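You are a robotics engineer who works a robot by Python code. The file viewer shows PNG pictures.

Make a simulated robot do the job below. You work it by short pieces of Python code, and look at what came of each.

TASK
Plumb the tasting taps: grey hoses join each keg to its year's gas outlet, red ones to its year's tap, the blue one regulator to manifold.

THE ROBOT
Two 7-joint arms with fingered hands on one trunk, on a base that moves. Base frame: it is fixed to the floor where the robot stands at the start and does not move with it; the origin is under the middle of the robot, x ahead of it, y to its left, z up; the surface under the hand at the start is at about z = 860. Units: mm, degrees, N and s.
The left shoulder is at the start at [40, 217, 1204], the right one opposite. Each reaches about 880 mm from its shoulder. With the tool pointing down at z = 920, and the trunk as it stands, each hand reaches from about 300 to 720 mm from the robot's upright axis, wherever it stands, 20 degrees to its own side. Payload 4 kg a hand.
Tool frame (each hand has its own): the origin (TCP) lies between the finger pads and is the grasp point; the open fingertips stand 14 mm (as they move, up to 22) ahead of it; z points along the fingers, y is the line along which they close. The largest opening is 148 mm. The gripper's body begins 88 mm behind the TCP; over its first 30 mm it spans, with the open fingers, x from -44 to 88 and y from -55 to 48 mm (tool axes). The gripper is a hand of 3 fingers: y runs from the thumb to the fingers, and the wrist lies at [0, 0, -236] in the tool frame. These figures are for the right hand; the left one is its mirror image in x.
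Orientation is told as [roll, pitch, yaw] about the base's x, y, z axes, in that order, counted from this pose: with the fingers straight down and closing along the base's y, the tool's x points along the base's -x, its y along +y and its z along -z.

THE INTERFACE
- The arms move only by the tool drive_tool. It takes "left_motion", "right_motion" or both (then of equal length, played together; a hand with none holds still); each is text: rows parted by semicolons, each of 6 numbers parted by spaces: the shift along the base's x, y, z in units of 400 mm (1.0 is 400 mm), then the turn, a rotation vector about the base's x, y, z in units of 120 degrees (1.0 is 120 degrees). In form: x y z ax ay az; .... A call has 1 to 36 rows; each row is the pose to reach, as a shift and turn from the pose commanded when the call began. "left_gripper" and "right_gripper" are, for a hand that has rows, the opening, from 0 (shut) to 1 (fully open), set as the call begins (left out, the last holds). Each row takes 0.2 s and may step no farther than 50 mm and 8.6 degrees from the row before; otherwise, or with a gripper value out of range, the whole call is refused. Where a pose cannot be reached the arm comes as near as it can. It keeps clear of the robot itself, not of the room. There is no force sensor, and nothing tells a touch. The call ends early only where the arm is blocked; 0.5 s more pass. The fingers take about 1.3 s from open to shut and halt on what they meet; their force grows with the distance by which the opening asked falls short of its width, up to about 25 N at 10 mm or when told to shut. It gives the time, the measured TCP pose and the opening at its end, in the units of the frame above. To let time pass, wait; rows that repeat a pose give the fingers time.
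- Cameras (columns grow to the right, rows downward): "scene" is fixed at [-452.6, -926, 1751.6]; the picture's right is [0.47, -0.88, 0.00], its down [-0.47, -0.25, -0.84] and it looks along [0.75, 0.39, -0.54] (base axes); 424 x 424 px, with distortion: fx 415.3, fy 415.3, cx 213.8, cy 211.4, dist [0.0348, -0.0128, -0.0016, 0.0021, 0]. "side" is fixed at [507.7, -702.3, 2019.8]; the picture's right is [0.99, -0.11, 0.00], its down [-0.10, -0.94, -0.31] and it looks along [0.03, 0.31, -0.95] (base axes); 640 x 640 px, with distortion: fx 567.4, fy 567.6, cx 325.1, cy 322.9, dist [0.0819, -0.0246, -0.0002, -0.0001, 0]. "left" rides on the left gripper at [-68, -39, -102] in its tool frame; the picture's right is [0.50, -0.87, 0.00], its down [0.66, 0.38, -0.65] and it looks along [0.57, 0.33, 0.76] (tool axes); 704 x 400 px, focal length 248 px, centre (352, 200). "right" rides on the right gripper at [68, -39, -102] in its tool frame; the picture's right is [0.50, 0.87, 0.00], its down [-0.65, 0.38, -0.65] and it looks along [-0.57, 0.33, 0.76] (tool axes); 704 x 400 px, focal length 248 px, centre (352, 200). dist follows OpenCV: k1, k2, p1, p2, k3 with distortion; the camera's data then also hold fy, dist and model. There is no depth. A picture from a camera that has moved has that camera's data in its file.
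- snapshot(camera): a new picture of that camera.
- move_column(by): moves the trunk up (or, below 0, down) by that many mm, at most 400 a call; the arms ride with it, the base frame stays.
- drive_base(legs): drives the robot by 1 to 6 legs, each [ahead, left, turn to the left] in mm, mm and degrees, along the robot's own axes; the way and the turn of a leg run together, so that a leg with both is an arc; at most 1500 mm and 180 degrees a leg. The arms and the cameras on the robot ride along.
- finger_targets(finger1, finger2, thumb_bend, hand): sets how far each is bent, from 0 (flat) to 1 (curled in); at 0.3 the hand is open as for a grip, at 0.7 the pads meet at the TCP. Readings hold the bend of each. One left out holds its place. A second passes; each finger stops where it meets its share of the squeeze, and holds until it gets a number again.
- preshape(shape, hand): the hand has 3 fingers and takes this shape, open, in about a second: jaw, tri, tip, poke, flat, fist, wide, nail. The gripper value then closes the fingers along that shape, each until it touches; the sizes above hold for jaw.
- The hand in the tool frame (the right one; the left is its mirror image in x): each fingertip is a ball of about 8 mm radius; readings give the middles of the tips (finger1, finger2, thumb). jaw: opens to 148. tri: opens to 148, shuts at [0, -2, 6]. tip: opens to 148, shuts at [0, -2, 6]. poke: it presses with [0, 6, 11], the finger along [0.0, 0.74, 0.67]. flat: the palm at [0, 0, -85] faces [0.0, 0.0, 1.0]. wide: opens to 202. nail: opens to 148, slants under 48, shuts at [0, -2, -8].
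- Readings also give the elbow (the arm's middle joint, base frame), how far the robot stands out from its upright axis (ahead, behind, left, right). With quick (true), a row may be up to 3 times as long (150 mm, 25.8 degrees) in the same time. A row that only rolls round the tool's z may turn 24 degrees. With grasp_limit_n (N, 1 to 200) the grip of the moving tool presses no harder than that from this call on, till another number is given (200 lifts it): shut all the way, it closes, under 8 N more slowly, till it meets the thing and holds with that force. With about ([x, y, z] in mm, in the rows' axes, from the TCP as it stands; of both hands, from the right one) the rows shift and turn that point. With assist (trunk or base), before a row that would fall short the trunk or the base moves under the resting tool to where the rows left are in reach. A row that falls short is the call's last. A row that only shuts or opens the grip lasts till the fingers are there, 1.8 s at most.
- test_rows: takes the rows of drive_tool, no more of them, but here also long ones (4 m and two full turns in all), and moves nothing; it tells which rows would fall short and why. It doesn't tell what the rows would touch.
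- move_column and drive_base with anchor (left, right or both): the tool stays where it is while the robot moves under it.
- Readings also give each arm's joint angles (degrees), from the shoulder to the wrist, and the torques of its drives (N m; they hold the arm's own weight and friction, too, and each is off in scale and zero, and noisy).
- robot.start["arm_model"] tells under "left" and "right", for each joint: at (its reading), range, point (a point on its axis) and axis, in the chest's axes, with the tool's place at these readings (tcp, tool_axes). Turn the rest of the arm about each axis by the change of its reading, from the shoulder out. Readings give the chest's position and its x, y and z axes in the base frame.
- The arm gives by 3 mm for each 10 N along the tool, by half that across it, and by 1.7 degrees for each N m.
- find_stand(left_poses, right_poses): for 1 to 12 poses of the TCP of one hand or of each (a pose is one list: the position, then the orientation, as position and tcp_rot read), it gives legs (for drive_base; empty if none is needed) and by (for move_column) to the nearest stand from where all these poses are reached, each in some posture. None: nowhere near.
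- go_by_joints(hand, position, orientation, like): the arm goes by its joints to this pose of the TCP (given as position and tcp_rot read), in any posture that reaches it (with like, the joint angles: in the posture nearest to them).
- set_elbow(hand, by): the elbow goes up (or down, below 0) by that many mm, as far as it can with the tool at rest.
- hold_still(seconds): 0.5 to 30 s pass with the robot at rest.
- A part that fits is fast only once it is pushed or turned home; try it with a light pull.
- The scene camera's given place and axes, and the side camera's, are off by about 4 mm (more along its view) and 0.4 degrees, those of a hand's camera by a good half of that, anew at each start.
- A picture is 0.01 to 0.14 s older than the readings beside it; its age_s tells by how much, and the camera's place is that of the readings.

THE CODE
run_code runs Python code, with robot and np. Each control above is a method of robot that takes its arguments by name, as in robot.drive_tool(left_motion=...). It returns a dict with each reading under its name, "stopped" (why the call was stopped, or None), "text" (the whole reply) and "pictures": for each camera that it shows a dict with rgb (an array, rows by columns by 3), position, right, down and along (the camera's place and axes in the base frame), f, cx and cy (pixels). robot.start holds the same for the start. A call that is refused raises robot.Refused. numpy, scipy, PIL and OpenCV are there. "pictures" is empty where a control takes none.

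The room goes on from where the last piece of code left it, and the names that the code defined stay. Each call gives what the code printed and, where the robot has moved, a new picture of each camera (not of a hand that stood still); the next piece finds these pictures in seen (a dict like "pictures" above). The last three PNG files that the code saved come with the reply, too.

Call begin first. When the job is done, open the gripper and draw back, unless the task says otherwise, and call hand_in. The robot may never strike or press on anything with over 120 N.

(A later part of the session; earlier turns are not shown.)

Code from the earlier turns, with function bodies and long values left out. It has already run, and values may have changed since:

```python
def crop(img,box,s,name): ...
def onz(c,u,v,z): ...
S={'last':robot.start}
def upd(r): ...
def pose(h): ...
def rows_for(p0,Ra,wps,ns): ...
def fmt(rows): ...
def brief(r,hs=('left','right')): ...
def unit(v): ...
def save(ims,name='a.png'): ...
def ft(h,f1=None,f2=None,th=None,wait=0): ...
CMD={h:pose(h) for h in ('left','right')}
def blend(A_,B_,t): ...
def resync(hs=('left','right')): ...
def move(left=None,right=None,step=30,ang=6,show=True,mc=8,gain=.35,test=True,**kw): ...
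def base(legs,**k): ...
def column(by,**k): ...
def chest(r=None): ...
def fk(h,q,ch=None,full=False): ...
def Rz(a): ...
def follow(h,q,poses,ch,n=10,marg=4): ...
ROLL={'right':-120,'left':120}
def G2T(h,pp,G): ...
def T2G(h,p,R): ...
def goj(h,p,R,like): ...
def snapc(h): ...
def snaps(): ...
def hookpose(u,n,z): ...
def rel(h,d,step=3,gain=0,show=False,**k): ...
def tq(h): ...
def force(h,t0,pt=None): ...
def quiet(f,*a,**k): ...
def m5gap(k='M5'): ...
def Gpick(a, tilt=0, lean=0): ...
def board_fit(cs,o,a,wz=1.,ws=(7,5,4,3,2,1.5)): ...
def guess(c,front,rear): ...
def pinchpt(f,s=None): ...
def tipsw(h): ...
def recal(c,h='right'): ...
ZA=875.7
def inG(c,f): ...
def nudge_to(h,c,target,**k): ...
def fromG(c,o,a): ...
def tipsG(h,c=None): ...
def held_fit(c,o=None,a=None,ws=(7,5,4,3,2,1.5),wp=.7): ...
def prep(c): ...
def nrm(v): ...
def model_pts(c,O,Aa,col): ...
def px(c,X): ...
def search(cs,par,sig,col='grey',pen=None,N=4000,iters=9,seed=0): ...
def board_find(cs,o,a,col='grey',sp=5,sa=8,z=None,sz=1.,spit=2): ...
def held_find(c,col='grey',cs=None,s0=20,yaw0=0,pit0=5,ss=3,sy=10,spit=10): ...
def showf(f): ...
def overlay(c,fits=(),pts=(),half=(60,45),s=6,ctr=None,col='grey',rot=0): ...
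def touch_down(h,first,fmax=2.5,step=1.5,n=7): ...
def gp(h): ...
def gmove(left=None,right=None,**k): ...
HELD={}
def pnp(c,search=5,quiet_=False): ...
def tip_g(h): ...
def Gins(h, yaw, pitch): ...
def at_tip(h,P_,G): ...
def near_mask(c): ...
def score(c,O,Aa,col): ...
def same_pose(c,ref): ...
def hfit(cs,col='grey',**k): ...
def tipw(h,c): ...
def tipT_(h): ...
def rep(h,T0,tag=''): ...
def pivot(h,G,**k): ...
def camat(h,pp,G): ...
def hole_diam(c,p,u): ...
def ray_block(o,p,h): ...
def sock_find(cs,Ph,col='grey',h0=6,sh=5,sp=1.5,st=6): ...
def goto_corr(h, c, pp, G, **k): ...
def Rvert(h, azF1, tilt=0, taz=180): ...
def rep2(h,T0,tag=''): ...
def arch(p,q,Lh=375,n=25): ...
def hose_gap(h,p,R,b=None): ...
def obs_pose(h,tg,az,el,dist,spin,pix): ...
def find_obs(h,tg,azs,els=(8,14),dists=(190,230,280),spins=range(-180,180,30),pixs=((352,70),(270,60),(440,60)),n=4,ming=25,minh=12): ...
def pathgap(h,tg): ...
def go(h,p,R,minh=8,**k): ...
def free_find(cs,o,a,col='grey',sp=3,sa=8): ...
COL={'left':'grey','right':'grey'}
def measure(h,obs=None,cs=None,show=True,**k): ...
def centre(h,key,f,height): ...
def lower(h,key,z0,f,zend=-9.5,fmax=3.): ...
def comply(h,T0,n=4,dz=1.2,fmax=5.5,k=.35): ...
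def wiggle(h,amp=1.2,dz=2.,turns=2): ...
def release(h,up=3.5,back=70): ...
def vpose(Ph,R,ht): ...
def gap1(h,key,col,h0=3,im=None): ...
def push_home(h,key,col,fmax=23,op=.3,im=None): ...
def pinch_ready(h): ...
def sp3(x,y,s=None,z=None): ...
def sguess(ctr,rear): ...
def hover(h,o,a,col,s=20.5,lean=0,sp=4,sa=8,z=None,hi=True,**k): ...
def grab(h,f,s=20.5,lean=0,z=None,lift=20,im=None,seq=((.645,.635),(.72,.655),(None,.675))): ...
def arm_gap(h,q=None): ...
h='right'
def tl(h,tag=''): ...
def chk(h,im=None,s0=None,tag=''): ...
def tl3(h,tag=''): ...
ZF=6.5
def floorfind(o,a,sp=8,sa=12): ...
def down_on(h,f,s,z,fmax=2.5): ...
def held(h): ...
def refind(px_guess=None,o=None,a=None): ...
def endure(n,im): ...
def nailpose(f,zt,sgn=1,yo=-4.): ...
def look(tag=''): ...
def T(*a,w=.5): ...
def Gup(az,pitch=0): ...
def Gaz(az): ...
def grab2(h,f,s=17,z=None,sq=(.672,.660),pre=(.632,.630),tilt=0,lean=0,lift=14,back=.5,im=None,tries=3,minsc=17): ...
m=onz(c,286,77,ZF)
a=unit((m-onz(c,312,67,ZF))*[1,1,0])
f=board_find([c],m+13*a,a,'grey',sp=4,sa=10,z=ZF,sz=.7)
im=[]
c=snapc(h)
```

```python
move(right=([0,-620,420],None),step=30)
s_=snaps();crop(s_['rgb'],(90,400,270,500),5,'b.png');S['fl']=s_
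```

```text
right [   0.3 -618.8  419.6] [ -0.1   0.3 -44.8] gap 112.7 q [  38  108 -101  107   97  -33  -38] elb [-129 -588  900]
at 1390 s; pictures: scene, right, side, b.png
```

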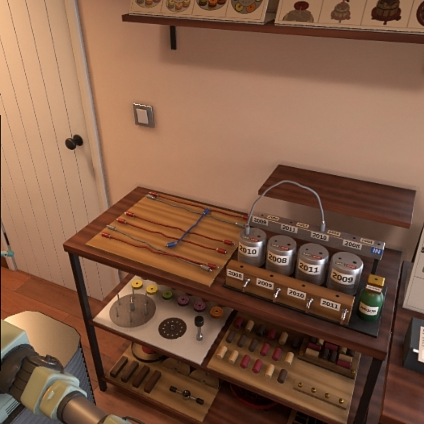

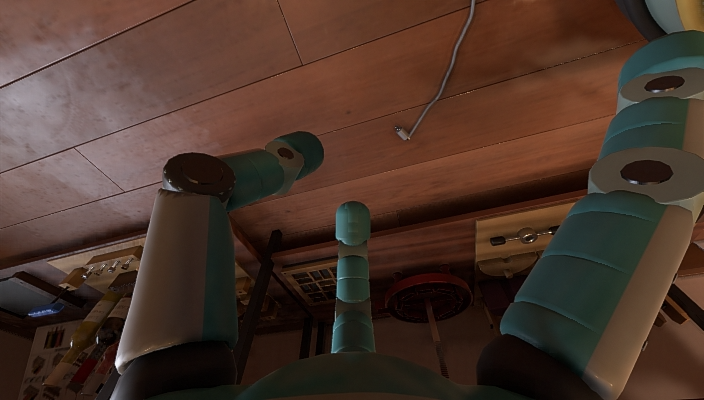

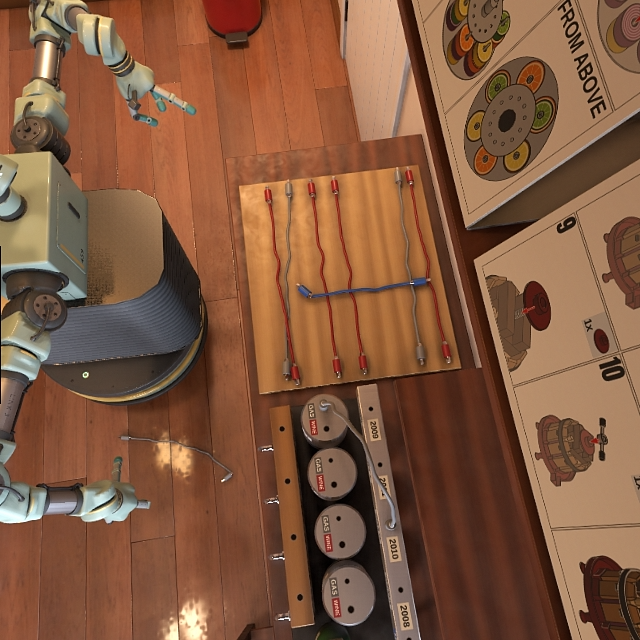

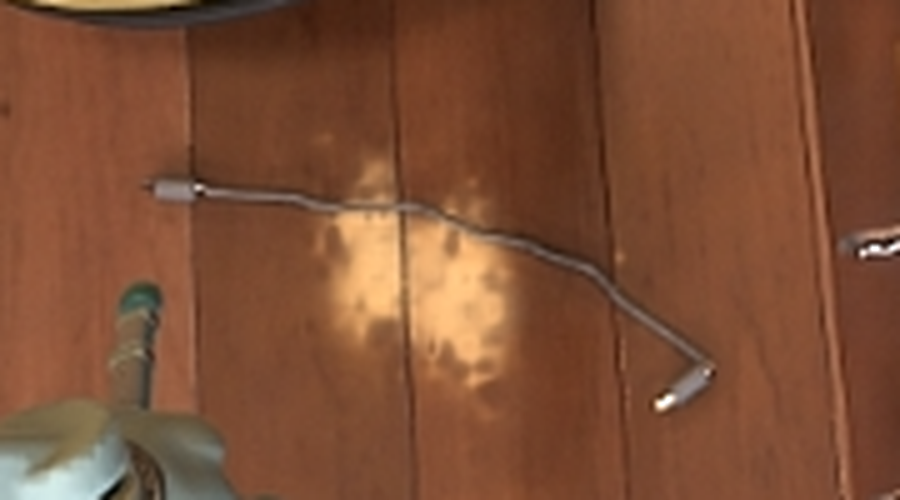

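```python
cp=lambda x,y,z=4:onz(s_,90+(x+.5)/5-.5,400+(y+.5)/5-.5,z)
pts=np.array([cp(*q) for q in ((150,187),(200,191),(300,199),(410,207),(480,234),(590,268),(708,370))]);print(pts.round())
m=cp(688,386,ZF);a=unit((cp(660,406,ZF)-cp(710,372,ZF))*[1,1,0]);print(m,a)
for b in ((50,-110),(60,-120),(40,-110)): print(b,np.linalg.norm(pts[:,:2]-b,axis=1).min()-276,np.linalg.norm(m[:2]-b-np.array([35,-214])))
ffar=dict(o=m+13*a,a=a)
gmove(left=([120,400,760],None),step=30)
base([[165,-100,-8]])
```

```text
[[-177. -378.    4.]
 [-143. -384.    4.]
 [ -75. -397.    4.]
 [   0. -411.    4.]
 [  48. -435.    4.]
 [ 122. -466.    4.]
 [ 200. -543.    4.]]
[ 186.72 -551.87    6.5 ] [-0.88 -0.47  0.  ]
(50, -110) 29.142479559003107 249.54243301135745
(60, -120) 21.133859702858388 236.38881090415418
(40, -110) 27.66846968749138 253.7829144502101
left [126.2 396.4 770.5] [ 10.6 -16.9 -56.9] gap 115.1 q [  96  103  -55  136  158 -122  116] elb [-145  566  847]
base [41.1, -125.8, -7.5] None
at 1393 s; pictures: scene, right, left, side
```

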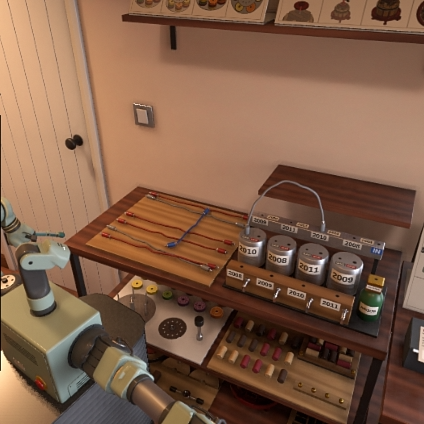

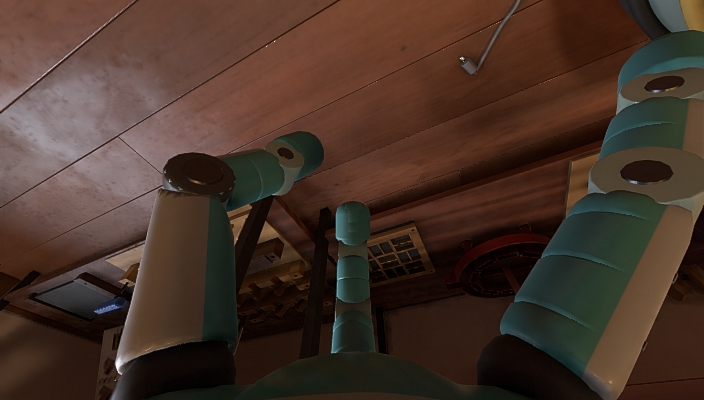

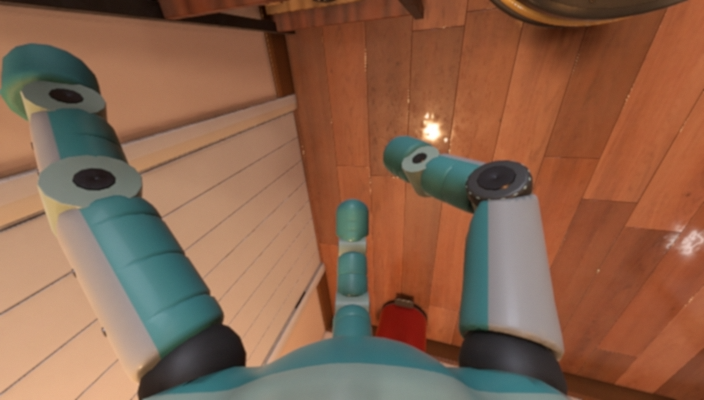

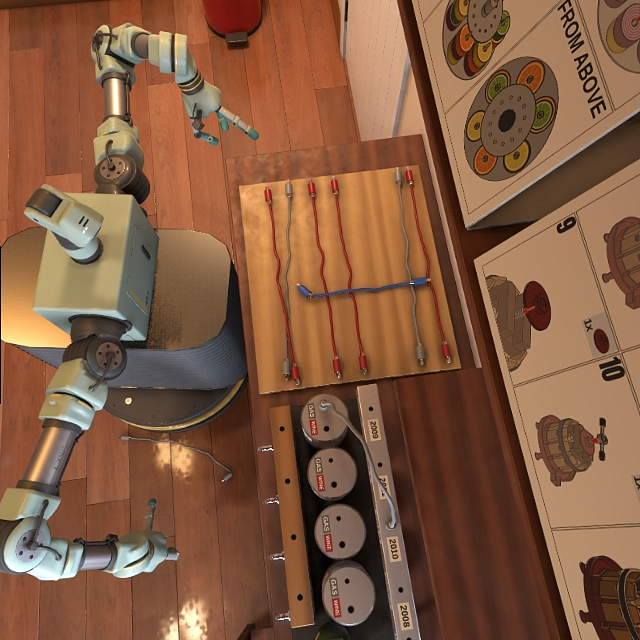

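```python
gmove(right=(np.r_[pinchpt(ffar,17)[:2],150],Gpick(ffar['a'])),step=30,ang=8)
c,f=floorfind(ffar['o'],ffar['a'],6,12);im=[overlay(c,[f],half=(60,45),s=4)]
gmove(right=(np.r_[pinchpt(f,17)[:2],24],Gpick(f['a'])),step=20)
c,f=floorfind(f['o'],f['a'],3,6);im.append(overlay(c,[f],half=(60,45),s=4));save(im,'a.png')
W=[([150,-580,130],Gaz(-120)),([140,-640,270],Gaz(-80)),([230,-780,480],Gup(-65,10))]
W2=[([280,-760,1100],Gup(-55,10)),([310,-720,1320],Gup(-45,0)),([600,-480,1320],Gup(-10,0)),([650,-400,1230],Gup(0,10))]
ch=chest();q=S['last'][h+'_joint angles'];ch2=(ch[0]+[0,0,400],ch[1])
for w in W: q,e=follow(h,q,[G2T(h,*w)],ch);print(np.round(q),round(e,1))
for w in W2: q,e=follow(h,q,[G2T(h,*w)],ch2);print(np.round(q),round(e,1),np.round(fk(h,q,ch2,True)[2][3]))
p,R=CMD[h];print(robot.test_rows(right_motion=fmt(rows_for(p,R,[G2T(h,*w) for w in W],[8,10,12])))['text'].split('\n')[0])
```

```text
right [ 199.7 -543.8  154.9] [  -0.1   -0.3 -121.9] gap 112.7 q [ 26  57 -98  88  47 -40  98] elb [ 109 -646  637]
[ 178.06 -558.17    6.67] [-0.84 -0.55  0.02] 27.9
right [ 198.3 -543.5   31.3] [  -0.3   -0.3 -116.7] gap 112.7 q [  26   34 -117   44   75  -11   63] elb [ 156 -540  545]
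[ 177.23 -557.66    6.6 ] [-0.86 -0.51  0.02] 25.0
[  26.   58. -106.   81.   38.  -28.   69.] 0.1
[  49.   81. -123.  105.   48.  -31.   19.] 0.0
[  39.   78. -114.  116.   26. -134.   82.] 0.1
[  48.  107.  -92.  140.    8. -101.   36.] 23.5 [ -52. -689. 1287.]
[ 36. 139. -48. 140.  18. -53.  19.] 45.5 [-119. -577. 1459.]
[-29. 143.  19. 130.  25. -76.  39.] 16.2 [ 189. -572. 1485.]
[-48. 143.  36. 123.  24. -68.  26.] 0.0 [ 262. -575. 1423.]
every row is in reach
at 1398 s; pictures: scene, right, side, a.png
```

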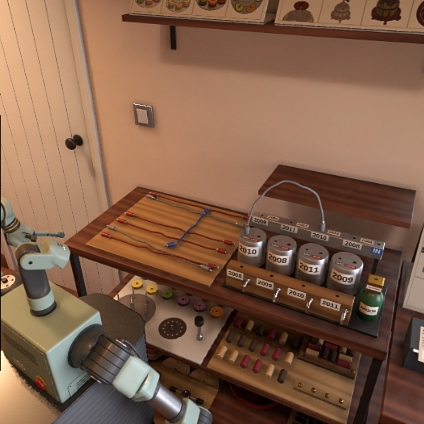

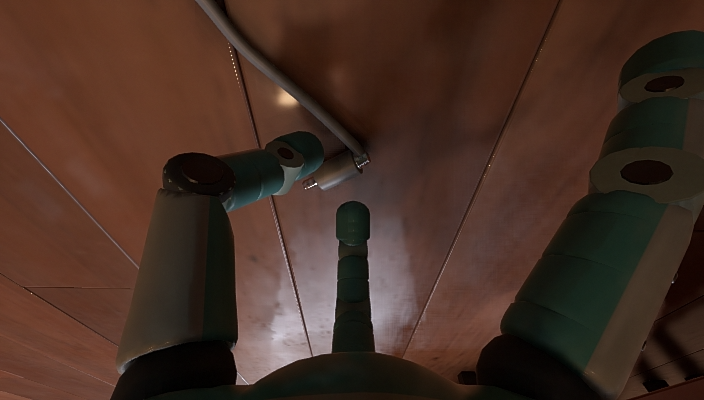

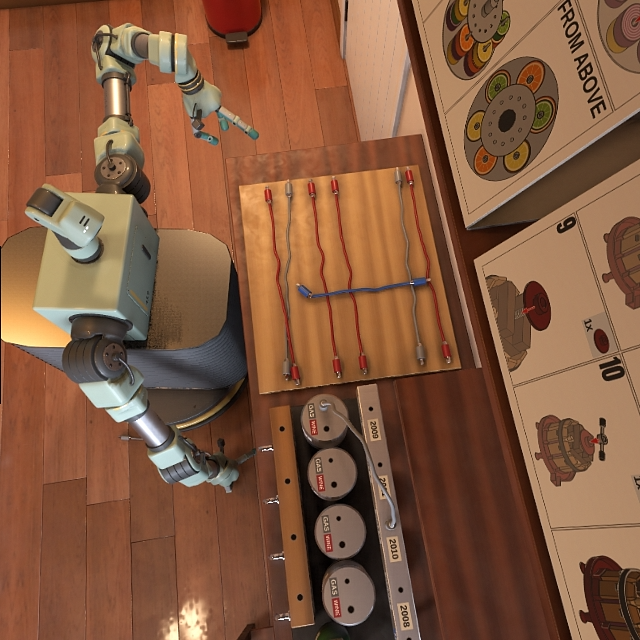

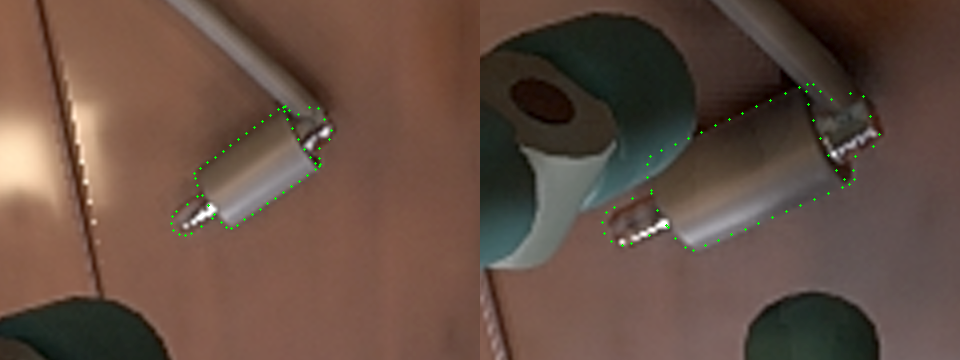

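```python
def sink(h,ztip,fmax=3.,hard=7.):
    z=tipsw(h)[1:,2].mean();quiet(rel,h,[0,0,-(z-ztip-3)]);T0=tq(h)
    for i in range(10):
        z=tipsw(h)[1:,2].mean();F=force(h,T0)
        if (z<ztip+.6 and F[2]>fmax*.5) or F[2]>hard or z<ztip-1.2: break
        quiet(rel,h,[0,0,-.9])
    print('  sink',i,tipsw(h)[1:,2].round(1),F.round(1));return F
def grab3(h,f,s=17,z=None,sq=(.673,.661),tilt=0,lean=0,lift=14,im=None,minsc=17,ax=0.):
    col=COL[h];z=z or ZA
    quiet(gmove,**{h:(np.r_[pinchpt(f,s)[:2],z+14],Gpick(f['a'],tilt,lean))},mc=None,step=6,ang=4)
    c=snapc(h);f=board_find([c],f['o'],f['a'],col,sp=2,sa=4,z=z);print(h,'low',*inG(c,f),round(f['sc'],1))
    if im is not None: im.append(overlay(c,[f],half=(45,35),s=4,col=col))
    if f['sc']<minsc: raise RuntimeError('plug not seen')
    pp,G=T2G(h,c['tp'],c['tR']);d=pinchpt(f,s)-pp+G[:,0]*ax;quiet(rel,h,[d[0],d[1],0]);sink(h,z+(2.2 if z<100 else .8))
    ft(h,None,*sq);tl(h,' shut');quiet(rel,h,[0,0,lift],step=2.5)
    HELD[h]=dict(og=np.array([0,s-1.,0]),ag=np.array([0,np.cos(np.radians(tilt)),np.sin(np.radians(tilt))]));return chk(h,im,tag=' lift')
im=[];g=grab3(h,f,13,ZF,im=im);save(im,'a.png')
```

```text
right low [ 2.1  11.91 13.96] [ 0.01  1.   -0.  ] 25.2
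  sink 4 [8.9 8.8] [-0.7 -0.8  6.5]
 shut 1404.0 [0.64, 0.62] [[15.7, -1.3, 1.3], [-17.7, 1.3, -1.3]] dist 33.6 wz [ 8.  10.1]
 lift right 1405.6 s 7.9 off 3.2 pit -14 yaw 6 sc 12 [[11.6, -4.3, 3.2], [-14.2, -1.5, -0.4]] d 26.2
at 1406 s; pictures: scene, right, side, a.png
```

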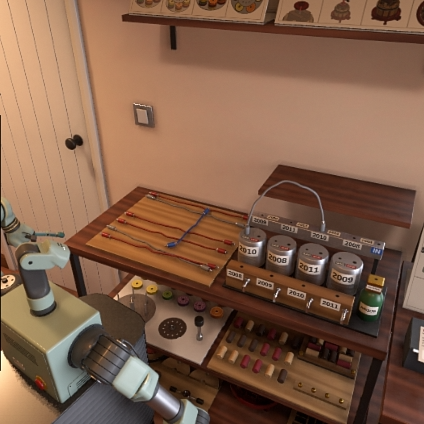

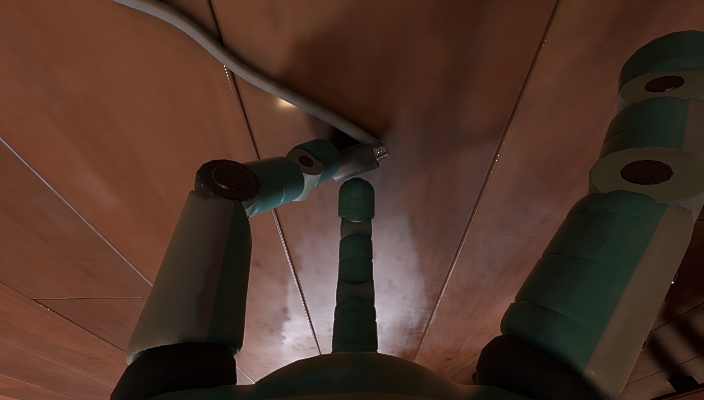

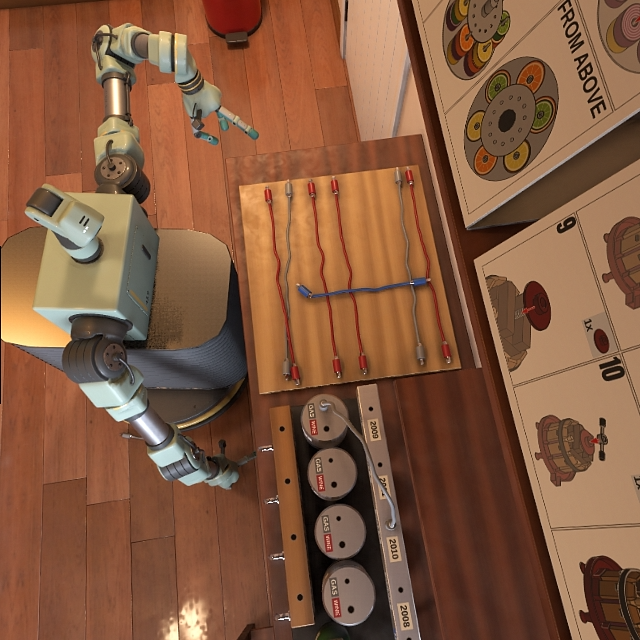

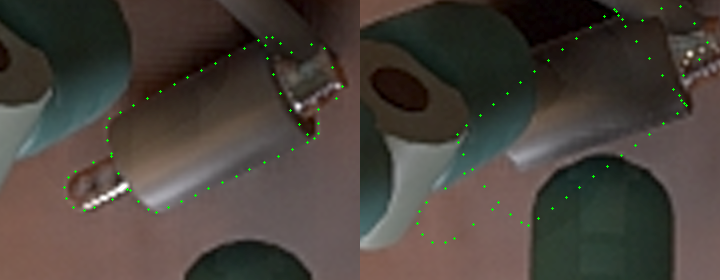

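```python
ft(h,None,.61,.605);gmove(right=([150,-600,380],Gaz(-120)),step=30,show=False)
base([[-119,132,0],[0,0,-22.5]])
s_=snaps();crop(s_['rgb'],(90,400,270,500),5,'b.png')
```

```text
base [-62.5, 21.4, -29.9] None
at 1412 s; pictures: scene, right, left, side, b.png
```

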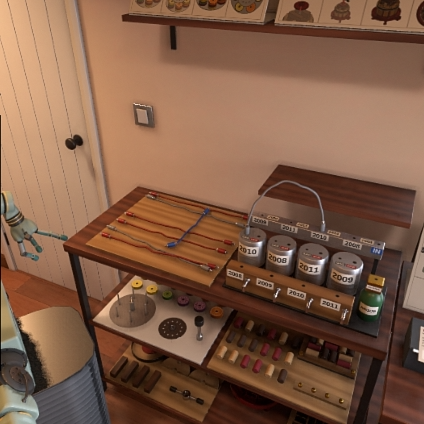

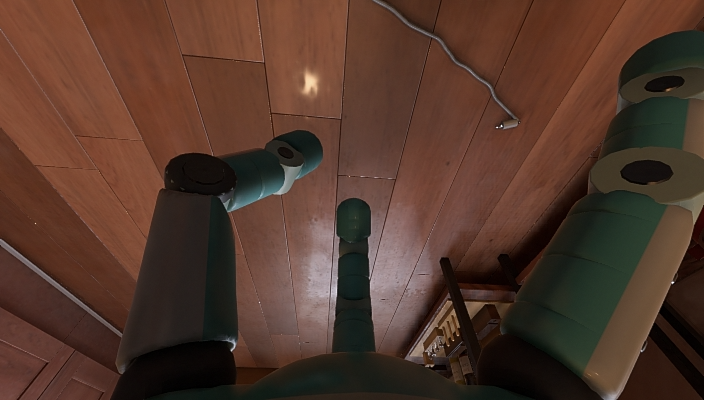

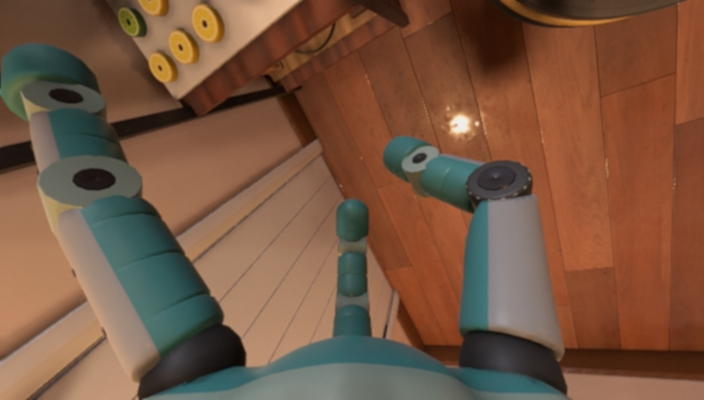

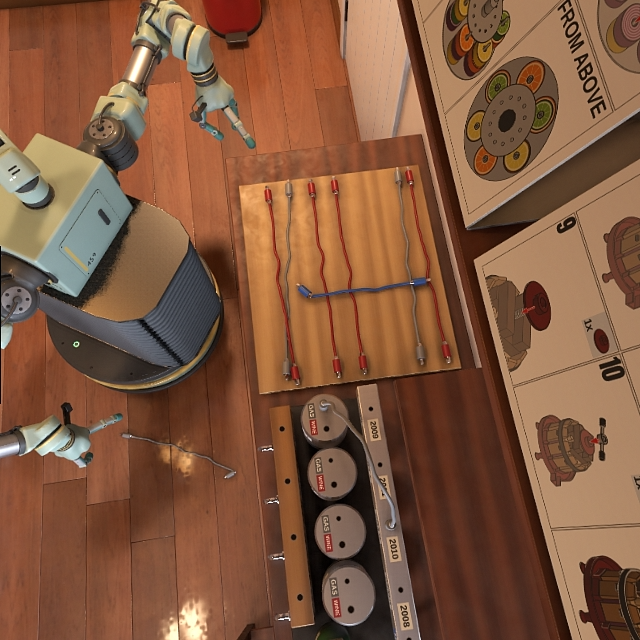

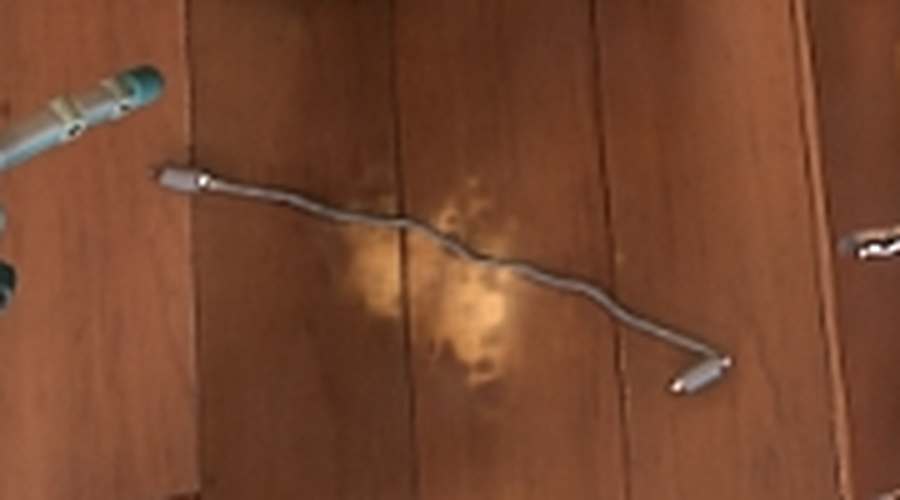

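```python
print(tipsw('left').round());quiet(rel,'left',[-20,90,0],step=30)
m=cp(180,178,ZF);a=unit((cp(160,174,ZF)-cp(204,181,ZF))*[1,1,0]);f=dict(o=m+13*a+[2,-2,0],a=a)
gmove(right=(np.r_[pinchpt(f,17)[:2],150],Gpick(f['a'])),step=30,ang=8)
c,f=floorfind(f['o'],f['a'],6,12);im=[overlay(c,[f],half=(60,45),s=4)]
gmove(right=(np.r_[pinchpt(f,17)[:2],24],Gpick(f['a'])),step=20)
c,f=floorfind(f['o'],f['a'],3,6);im.append(overlay(c,[f],half=(60,45),s=4));save(im,'a.png')
W=[([-120,-430,130],Gaz(-145)),([-70,-480,270],Gaz(-90)),([60,-640,480],Gup(-65,10))]
W2=[([220,-590,1100],Gup(-45,10)),([330,-480,1330],Gup(-25,0)),([600,-330,1330],Gup(-5,0)),([640,-330,1230],Gup(0,10))]
ch=chest();q=S['last'][h+'_joint angles'];ch2=(ch[0]+[0,0,400],ch[1])
for w in W: q,e=follow(h,q,[G2T(h,*w)],ch);print(np.round(q),round(e,1))
for w in W2: q,e=follow(h,q,[G2T(h,*w)],ch2);print(np.round(q),round(e,1),np.round(fk(h,q,ch2,True)[2][3]))
p,R=CMD[h];print(robot.test_rows(right_motion=fmt(rows_for(p,R,[G2T(h,*w) for w in W],[8,10,12])))['text'].split('\n')[0])
```

```text
[[414. 167. 821.]
 [371. 272. 761.]
 [333. 247. 760.]]
right [-140.  -380.3  156.9] [  -0.1    0.  -165.5] gap 113.1 q [ 15  60 -95  94  29 -40 133] elb [-239 -474  637]
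[-161.71 -372.58    6.48] [-0.95  0.3   0.  ] 28.1
right [-137.4 -379.7   29.5] [   0.    -0.2 -167.5] gap 113.1 q [  14   39 -102   53   32  -17  124] elb [-177 -399  542]
[-162.41 -372.48    6.08] [-0.96  0.27 -0.02] 26.3
[  38.   53. -126.   83.   26.  -25.   94.] 0.0
[  71.   67. -143.  106.   50.  -35.   22.] 0.0
[  62.   65. -130.  112.   12. -119.   63.] 0.0
[ 102.   69. -130.  133.   17.  -93.   20.] 0.0 [-169. -546. 1252.]
[ 127.   57. -119.  132.   33.  -75.    2.] 0.0 [-122. -526. 1360.]
[ 113.   18. -112.   85.   18.  -43.    1.] 0.0 [ 108. -423. 1366.]
[ 107.   13. -118.   73.   16.  -26.   -4.] 0.0 [ 140. -405. 1331.]
every row is in reach
at 1418 s; pictures: scene, right, left, side, a.png
```

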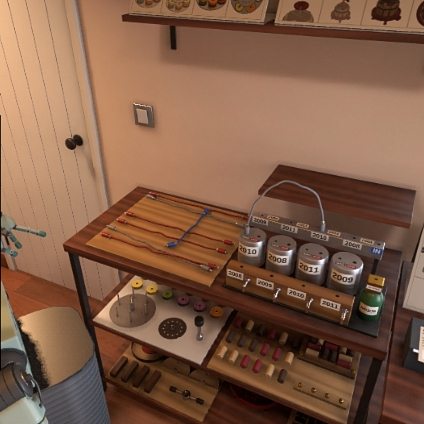

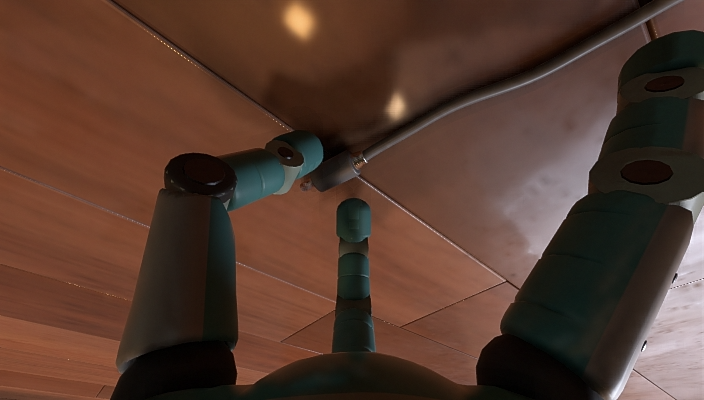

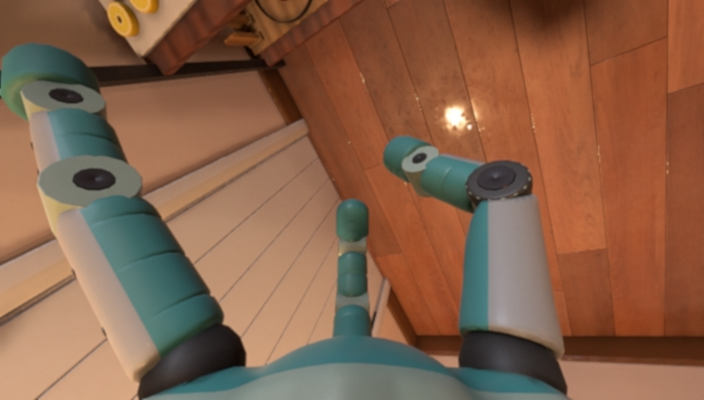

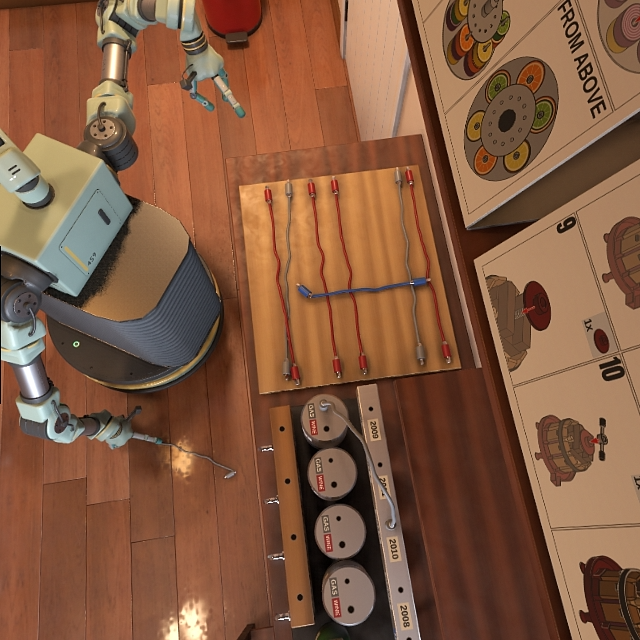

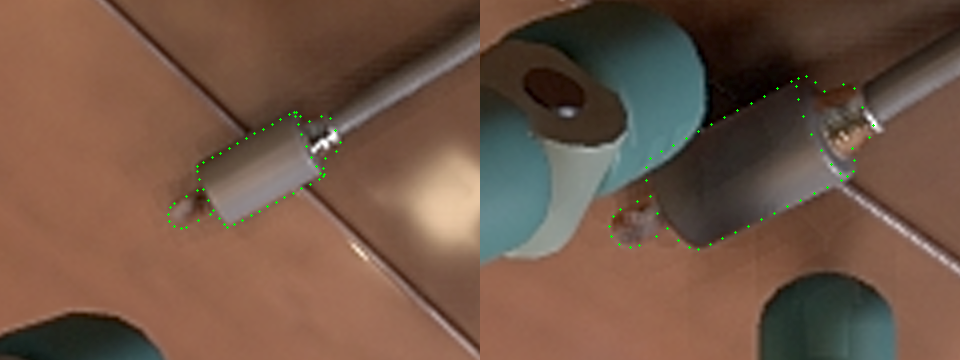

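```python
def sink(h,ztip,fmax=1.6,hard=5.):
    z=tipsw(h)[1:,2].mean();quiet(rel,h,[0,0,-(z-ztip-2.5)]);T0=tq(h)
    for i in range(14):
        z=tipsw(h)[1:,2].mean();F=force(h,T0)
        if (z<ztip+1. and F[2]>fmax) or F[2]>hard or z<ztip-1.2: break
        quiet(rel,h,[0,0,-.5])
    if F[2]>2.2: quiet(rel,h,[0,0,min(1.,(F[2]-1)*.18)])
    print('  sink',i,tipsw(h)[1:,2].round(1),F.round(1),force(h,T0).round(1));return F
im=[];g=grab3(h,f,18,ZF,sq=(.675,.662),im=im);save(im,'a.png')
```

```text
right low [-0.58 19.23 15.21] [-0.01  1.    0.01] 26.6
  sink 4 [ 8.9 10.2] [-1.5  0.3  3.8] [-0.2 -0.1 -3.1]
 shut 1425.0 [0.64, 0.65] [[14.0, -1.5, 3.6], [-12.9, -2.1, -0.6]] dist 27.2 wz [ 7.  10.8]
 lift right 1426.5 s 18.9 off 3.2 pit -3 yaw -2 sc 23 [[13.0, 0.2, 3.9], [-13.8, -1.2, -0.7]] d 27.2
at 1427 s; pictures: scene, right, side, a.png
```

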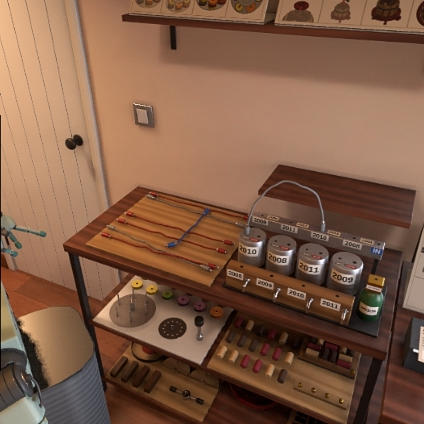

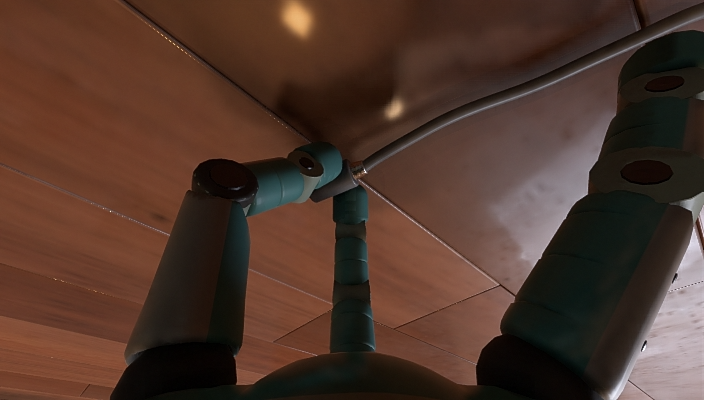

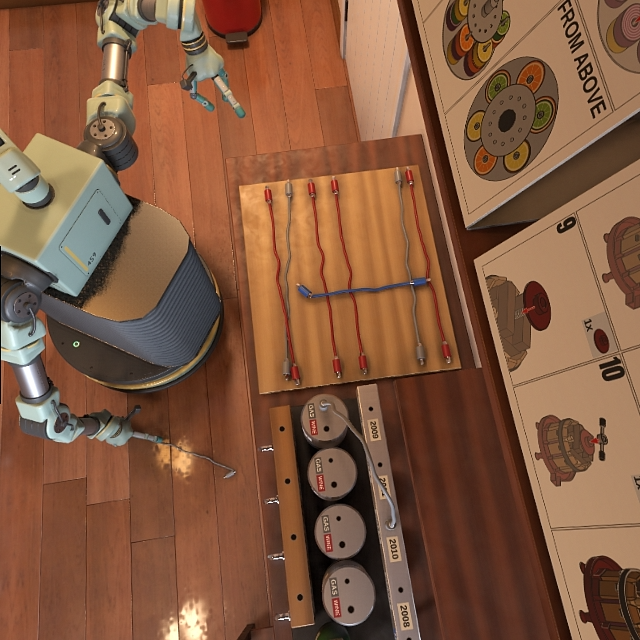

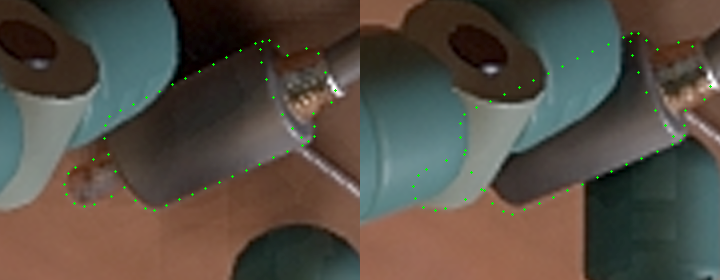

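```python
def path(h,Ws,ns):
    p,R=CMD[h];tg=[G2T(h,*w) for w in Ws];r=upd(robot.drive_tool(**{h+'_motion':fmt(rows_for(p,R,tg,ns))}));resync((h,))
    if r['stopped'] or np.linalg.norm(pose(h)[0]-tg[-1][0])>6: print('PATH',r['stopped'],r['text'][:400]);raise RuntimeError('short')
def dist(h): t=tipsG(h)[1:];return np.linalg.norm(t[0]-t[1])
im=[]
def peek(tag):
    tl(h,tag);im.append(overlay(snapc(h),ctr=(345,185),half=(45,40),s=3))
    if dist(h)<25: save(im,'a.png');raise RuntimeError('lost')
path(h,W,[7,8,14]);peek('level')
column(400);peek('column')
path(h,W2[:3],[7,7,9]);peek('over');save(im,'a.png')
```

```text
level 1433.2 [0.64, 0.65] [[13.0, 0.2, 3.9], [-13.8, -1.2, -0.7]] dist 27.2 wz [478.9 478.3]
chest [-58.7, 21.1, 1235.5] None
column 1438.6 [0.64, 0.65] [[13.0, 0.2, 3.9], [-13.8, -1.2, -0.7]] dist 27.2 wz [876.  875.5]
over 1443.8 [0.64, 0.65] [[13.0, 0.2, 3.9], [-12.9, -2.5, -1.7]] dist 26.7 wz [1332.9 1330.2]
at 1444 s; pictures: scene, right, left, side, a.png
```

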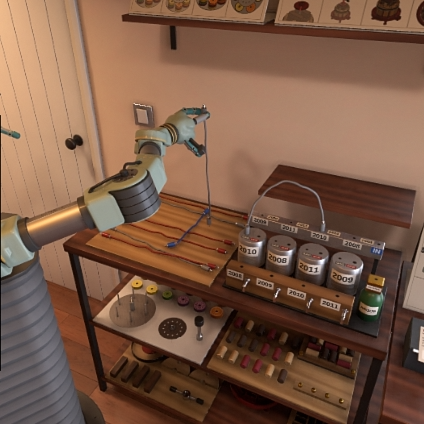

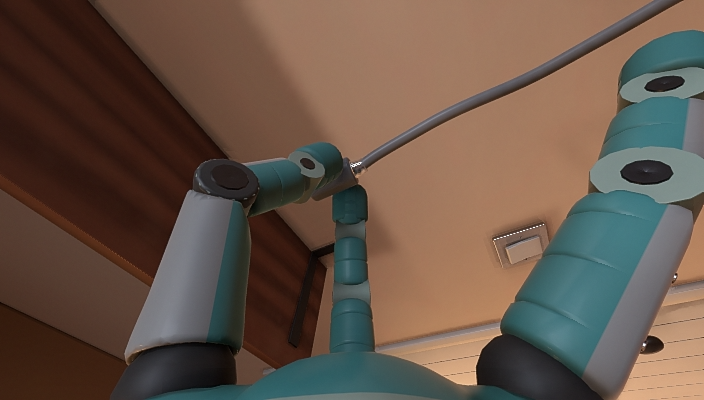

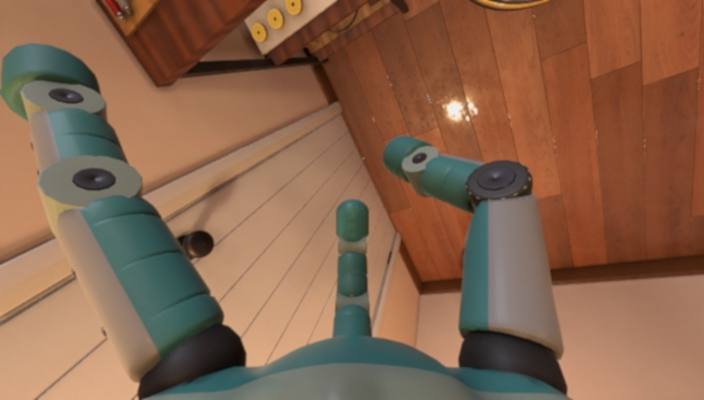

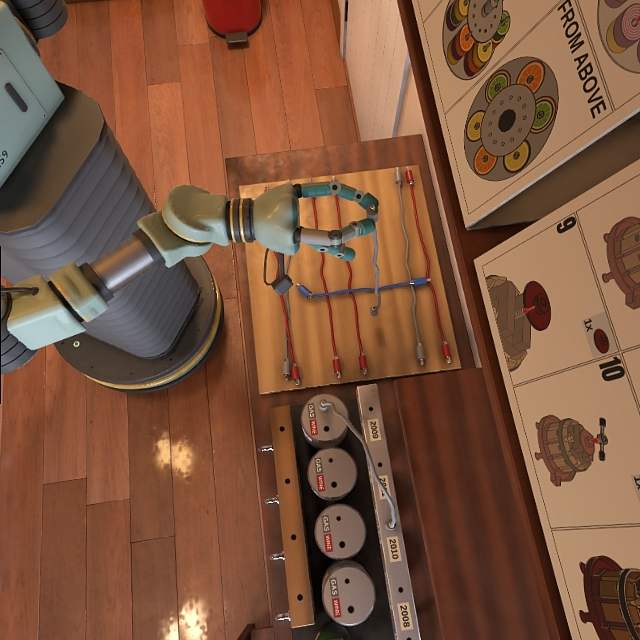

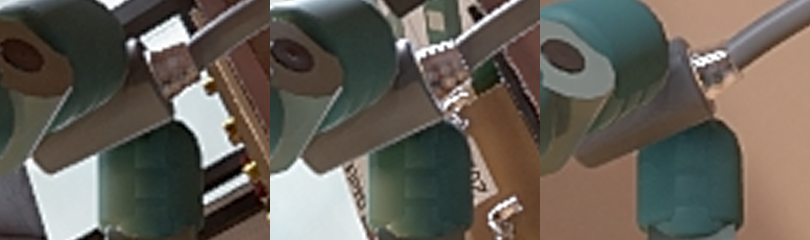

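```python
Gm=blend(G2T(h,[0,0,0],Gup(0,0)),G2T(h,[0,0,0],Gpick([0,1,0],0,40)),.35)[1]@Rz(-ROLL[h])
path(h,[([650,-385,1310],Gup(-5,0)),([650,-385,1275],Gup(-5,0)),([650,-290,1230],Gup(0,0)),([645,-200,1170],Gm)],[5,5,6,7]);tl(h,'landed')
base([[0,0,30],[82,-121,0]],anchor='right');tl(h,'base');print(gp(h)[0])
S['side']=snaps(); crop(S['side']['rgb'],(220,140,500,400),3,'a.png')
```

```text
landed 1452.9 [0.64, 0.65] [[13.0, 0.2, 3.9], [-12.9, -2.5, -1.7]] dist 26.7 wz [1164.2 1175.3]
base [18.9, -100.6, -0.9] None
base 1460.7 [0.64, 0.65] [[13.0, 0.2, 3.9], [-12.9, -2.5, -1.7]] dist 26.7 wz [1164.8 1175.9]
[ 640.96 -197.61 1171.62]
at 1461 s; pictures: scene, right, left, side, a.png
```

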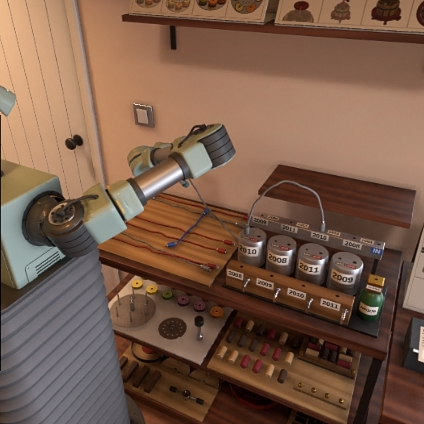

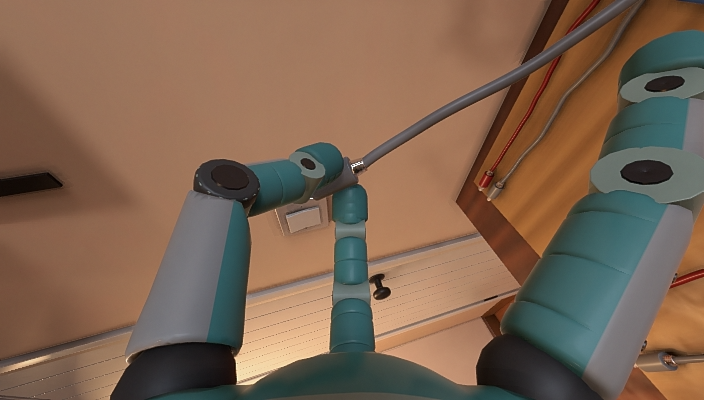

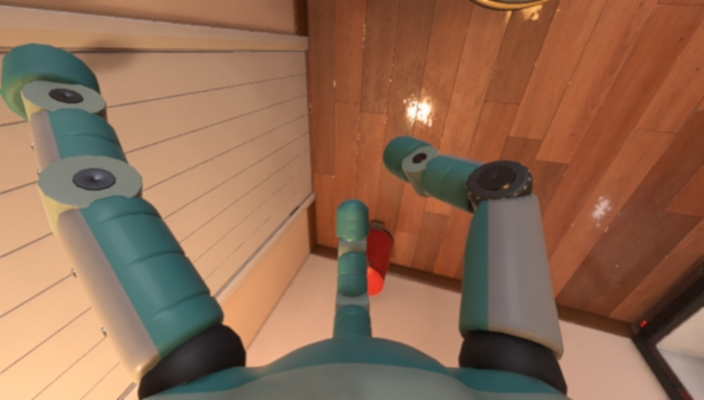

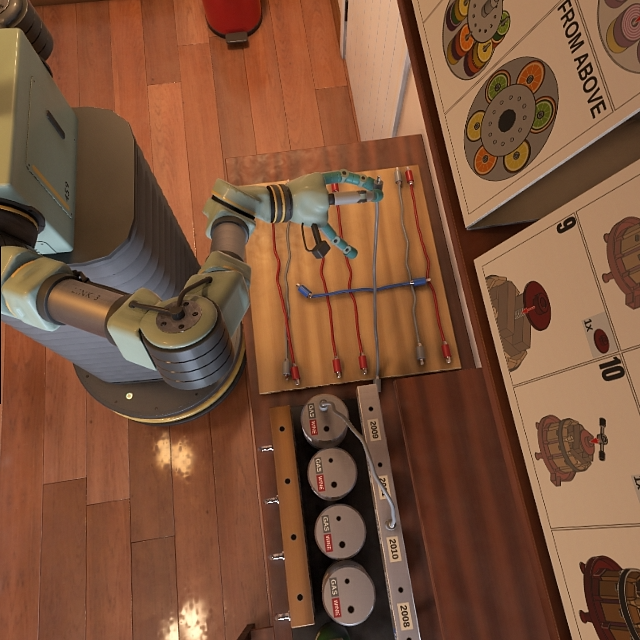

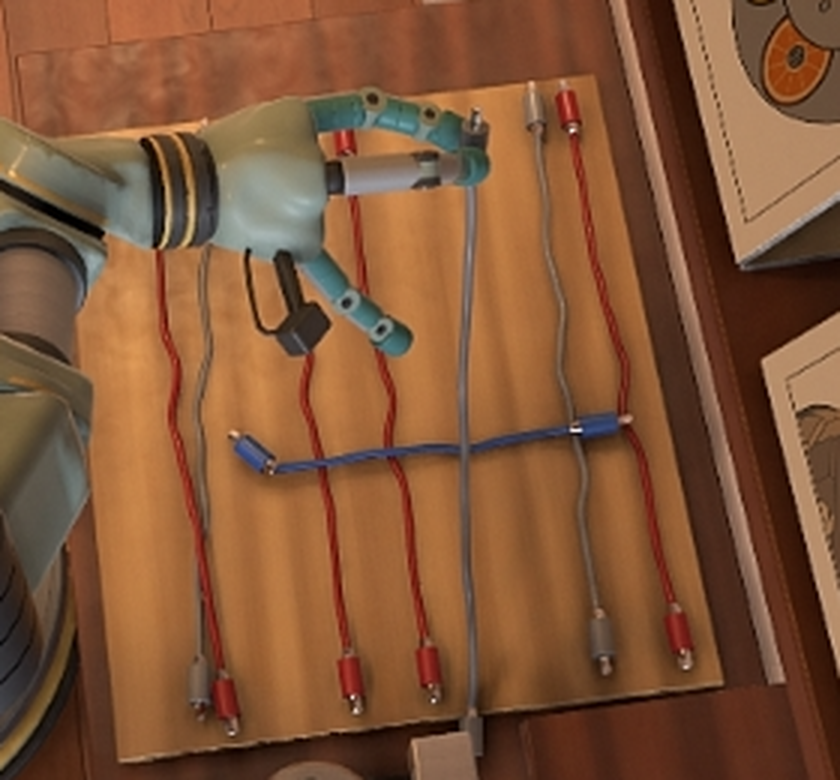

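```python
Gm2=blend(G2T(h,[0,0,0],Gup(0,0)),G2T(h,[0,0,0],Gpick([0,1,0],0,30)),.7)[1]@Rz(-ROLL[h])
Ws=[([648,-90,1060],Gm2),([648,-15,930],Gpick([0,1,0],0,30)),([648,-18,890],Gpick([0,1,0],0,25))]
p,R=CMD[h];t=robot.test_rows(right_motion=fmt(rows_for(p,R,[G2T(h,*w) for w in Ws],[9,9,5])))['text'].split('\n')[0];print(t)
assert 'every' in t
path(h,Ws,[9,9,5]);tl(h,'down');ft(h,None,.58,.58,wait=.5);quiet(rel,h,[-20,0,70],step=15)
gmove(right=([480,-420,1060],Gpick([0,-1,0],0,0)@Rz(40)),step=35,ang=8)
S['side']=snaps(); crop(S['side']['rgb'],(220,140,500,400),3,'a.png')
```

```text
every row is in reach
down 1465.7 [0.64, 0.65] [[10.8, -0.2, 3.7], [-12.9, -2.5, -1.7]] dist 24.5 wz [880.8 895.6]
Traceback (most recent call last):
  File "code143", line 6, in <module>
    gmove(right=([480,-420,1060],Gpick([0,-1,0],0,0)@Rz(40)),step=35,ang=8)
    ~~~~~^^^^^^^^^^^^^^^^^^^^^^^^^^^^^^^^^^^^^^^^^^^^^^^^^^^^^^^^^^^^^^^^^^
  File "code47", line 7, in gmove
    return move(**a,**k)
  File "code16", line 79, in move
    if 'short' in t and 'no row' not in t.lower() and 'none' not in t.lower(): raise RuntimeError(t[:900])
                                                                               ^^^^^^^^^^^^^^^^^^^^^^^^^^^
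RuntimeError: right hand would fall short: row 12, 13, 14, 15, 16, 17, 18 (row 12: joint 6, 7 at its end (1 is at the shoulder); short by 9.0 mm and 3.0 degrees; another posture of the arm reaches the last pose; with assist the robot looks for a place from which the rows are in reach)
right fingertips at the last pose, as now bent (base frame): [[558.0, -329.0, 1080.0], [497.0, -444.0, 1060.0], [455.0, -409.0, 1060.0]]
at 1469 s; pictures: scene, right, side
```

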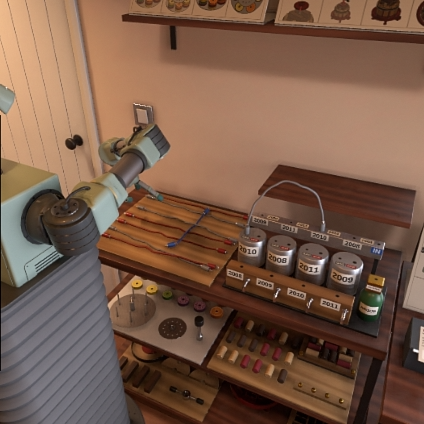

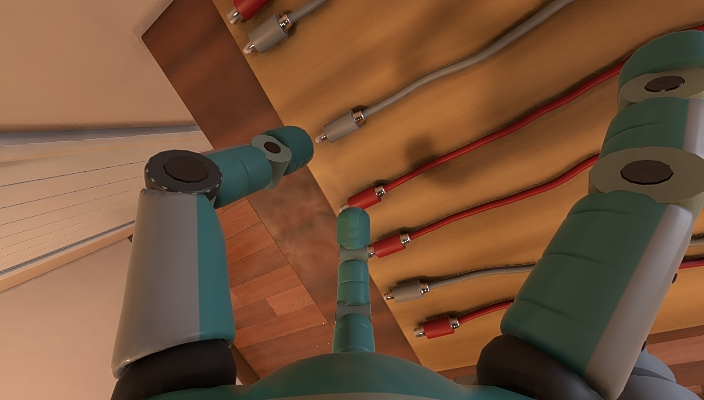

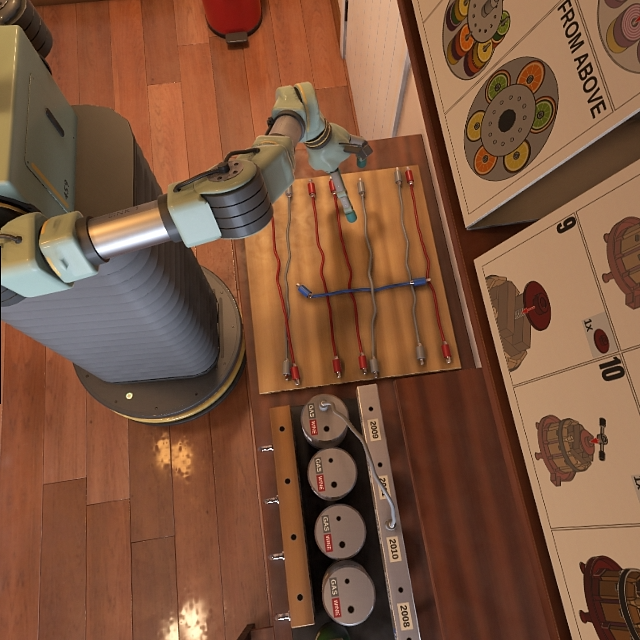

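```python
brief(S['last'])
quiet(rel,'right',[-80,-60,150],step=30)
goj('right',[480,-300,1130],Rvert('right',140,10,-100),like=[100,35,-95,100,125,-105,10])
S['side']=snaps(); crop(S['side']['rgb'],(220,140,500,400),3,'a.png')
```

```text
left [ 212.5  377.5 1166.7] [ 10.4 -17.  -58.1] gap 115.1 q [  94  121  -57  130  159 -122   92] elb [-100  447 1250]
right [625.4 -25.7 962.9] [-22.   11.9 117.7] gap 116.4 q [  99   -4 -119   75  100  -70 -105] elb [ 419 -263 1288]
plan [ 108.   48.  -93.  107.  142. -105.   13.] 0.0
right [ 480.6 -299.5 1130.7] [  9.9   0.  -10. ] gap 116.4 q [ 109   48  -93  108  142 -105   14] elb [ 307 -566 1326]
at 1474 s; pictures: scene, right, side, a.png
```

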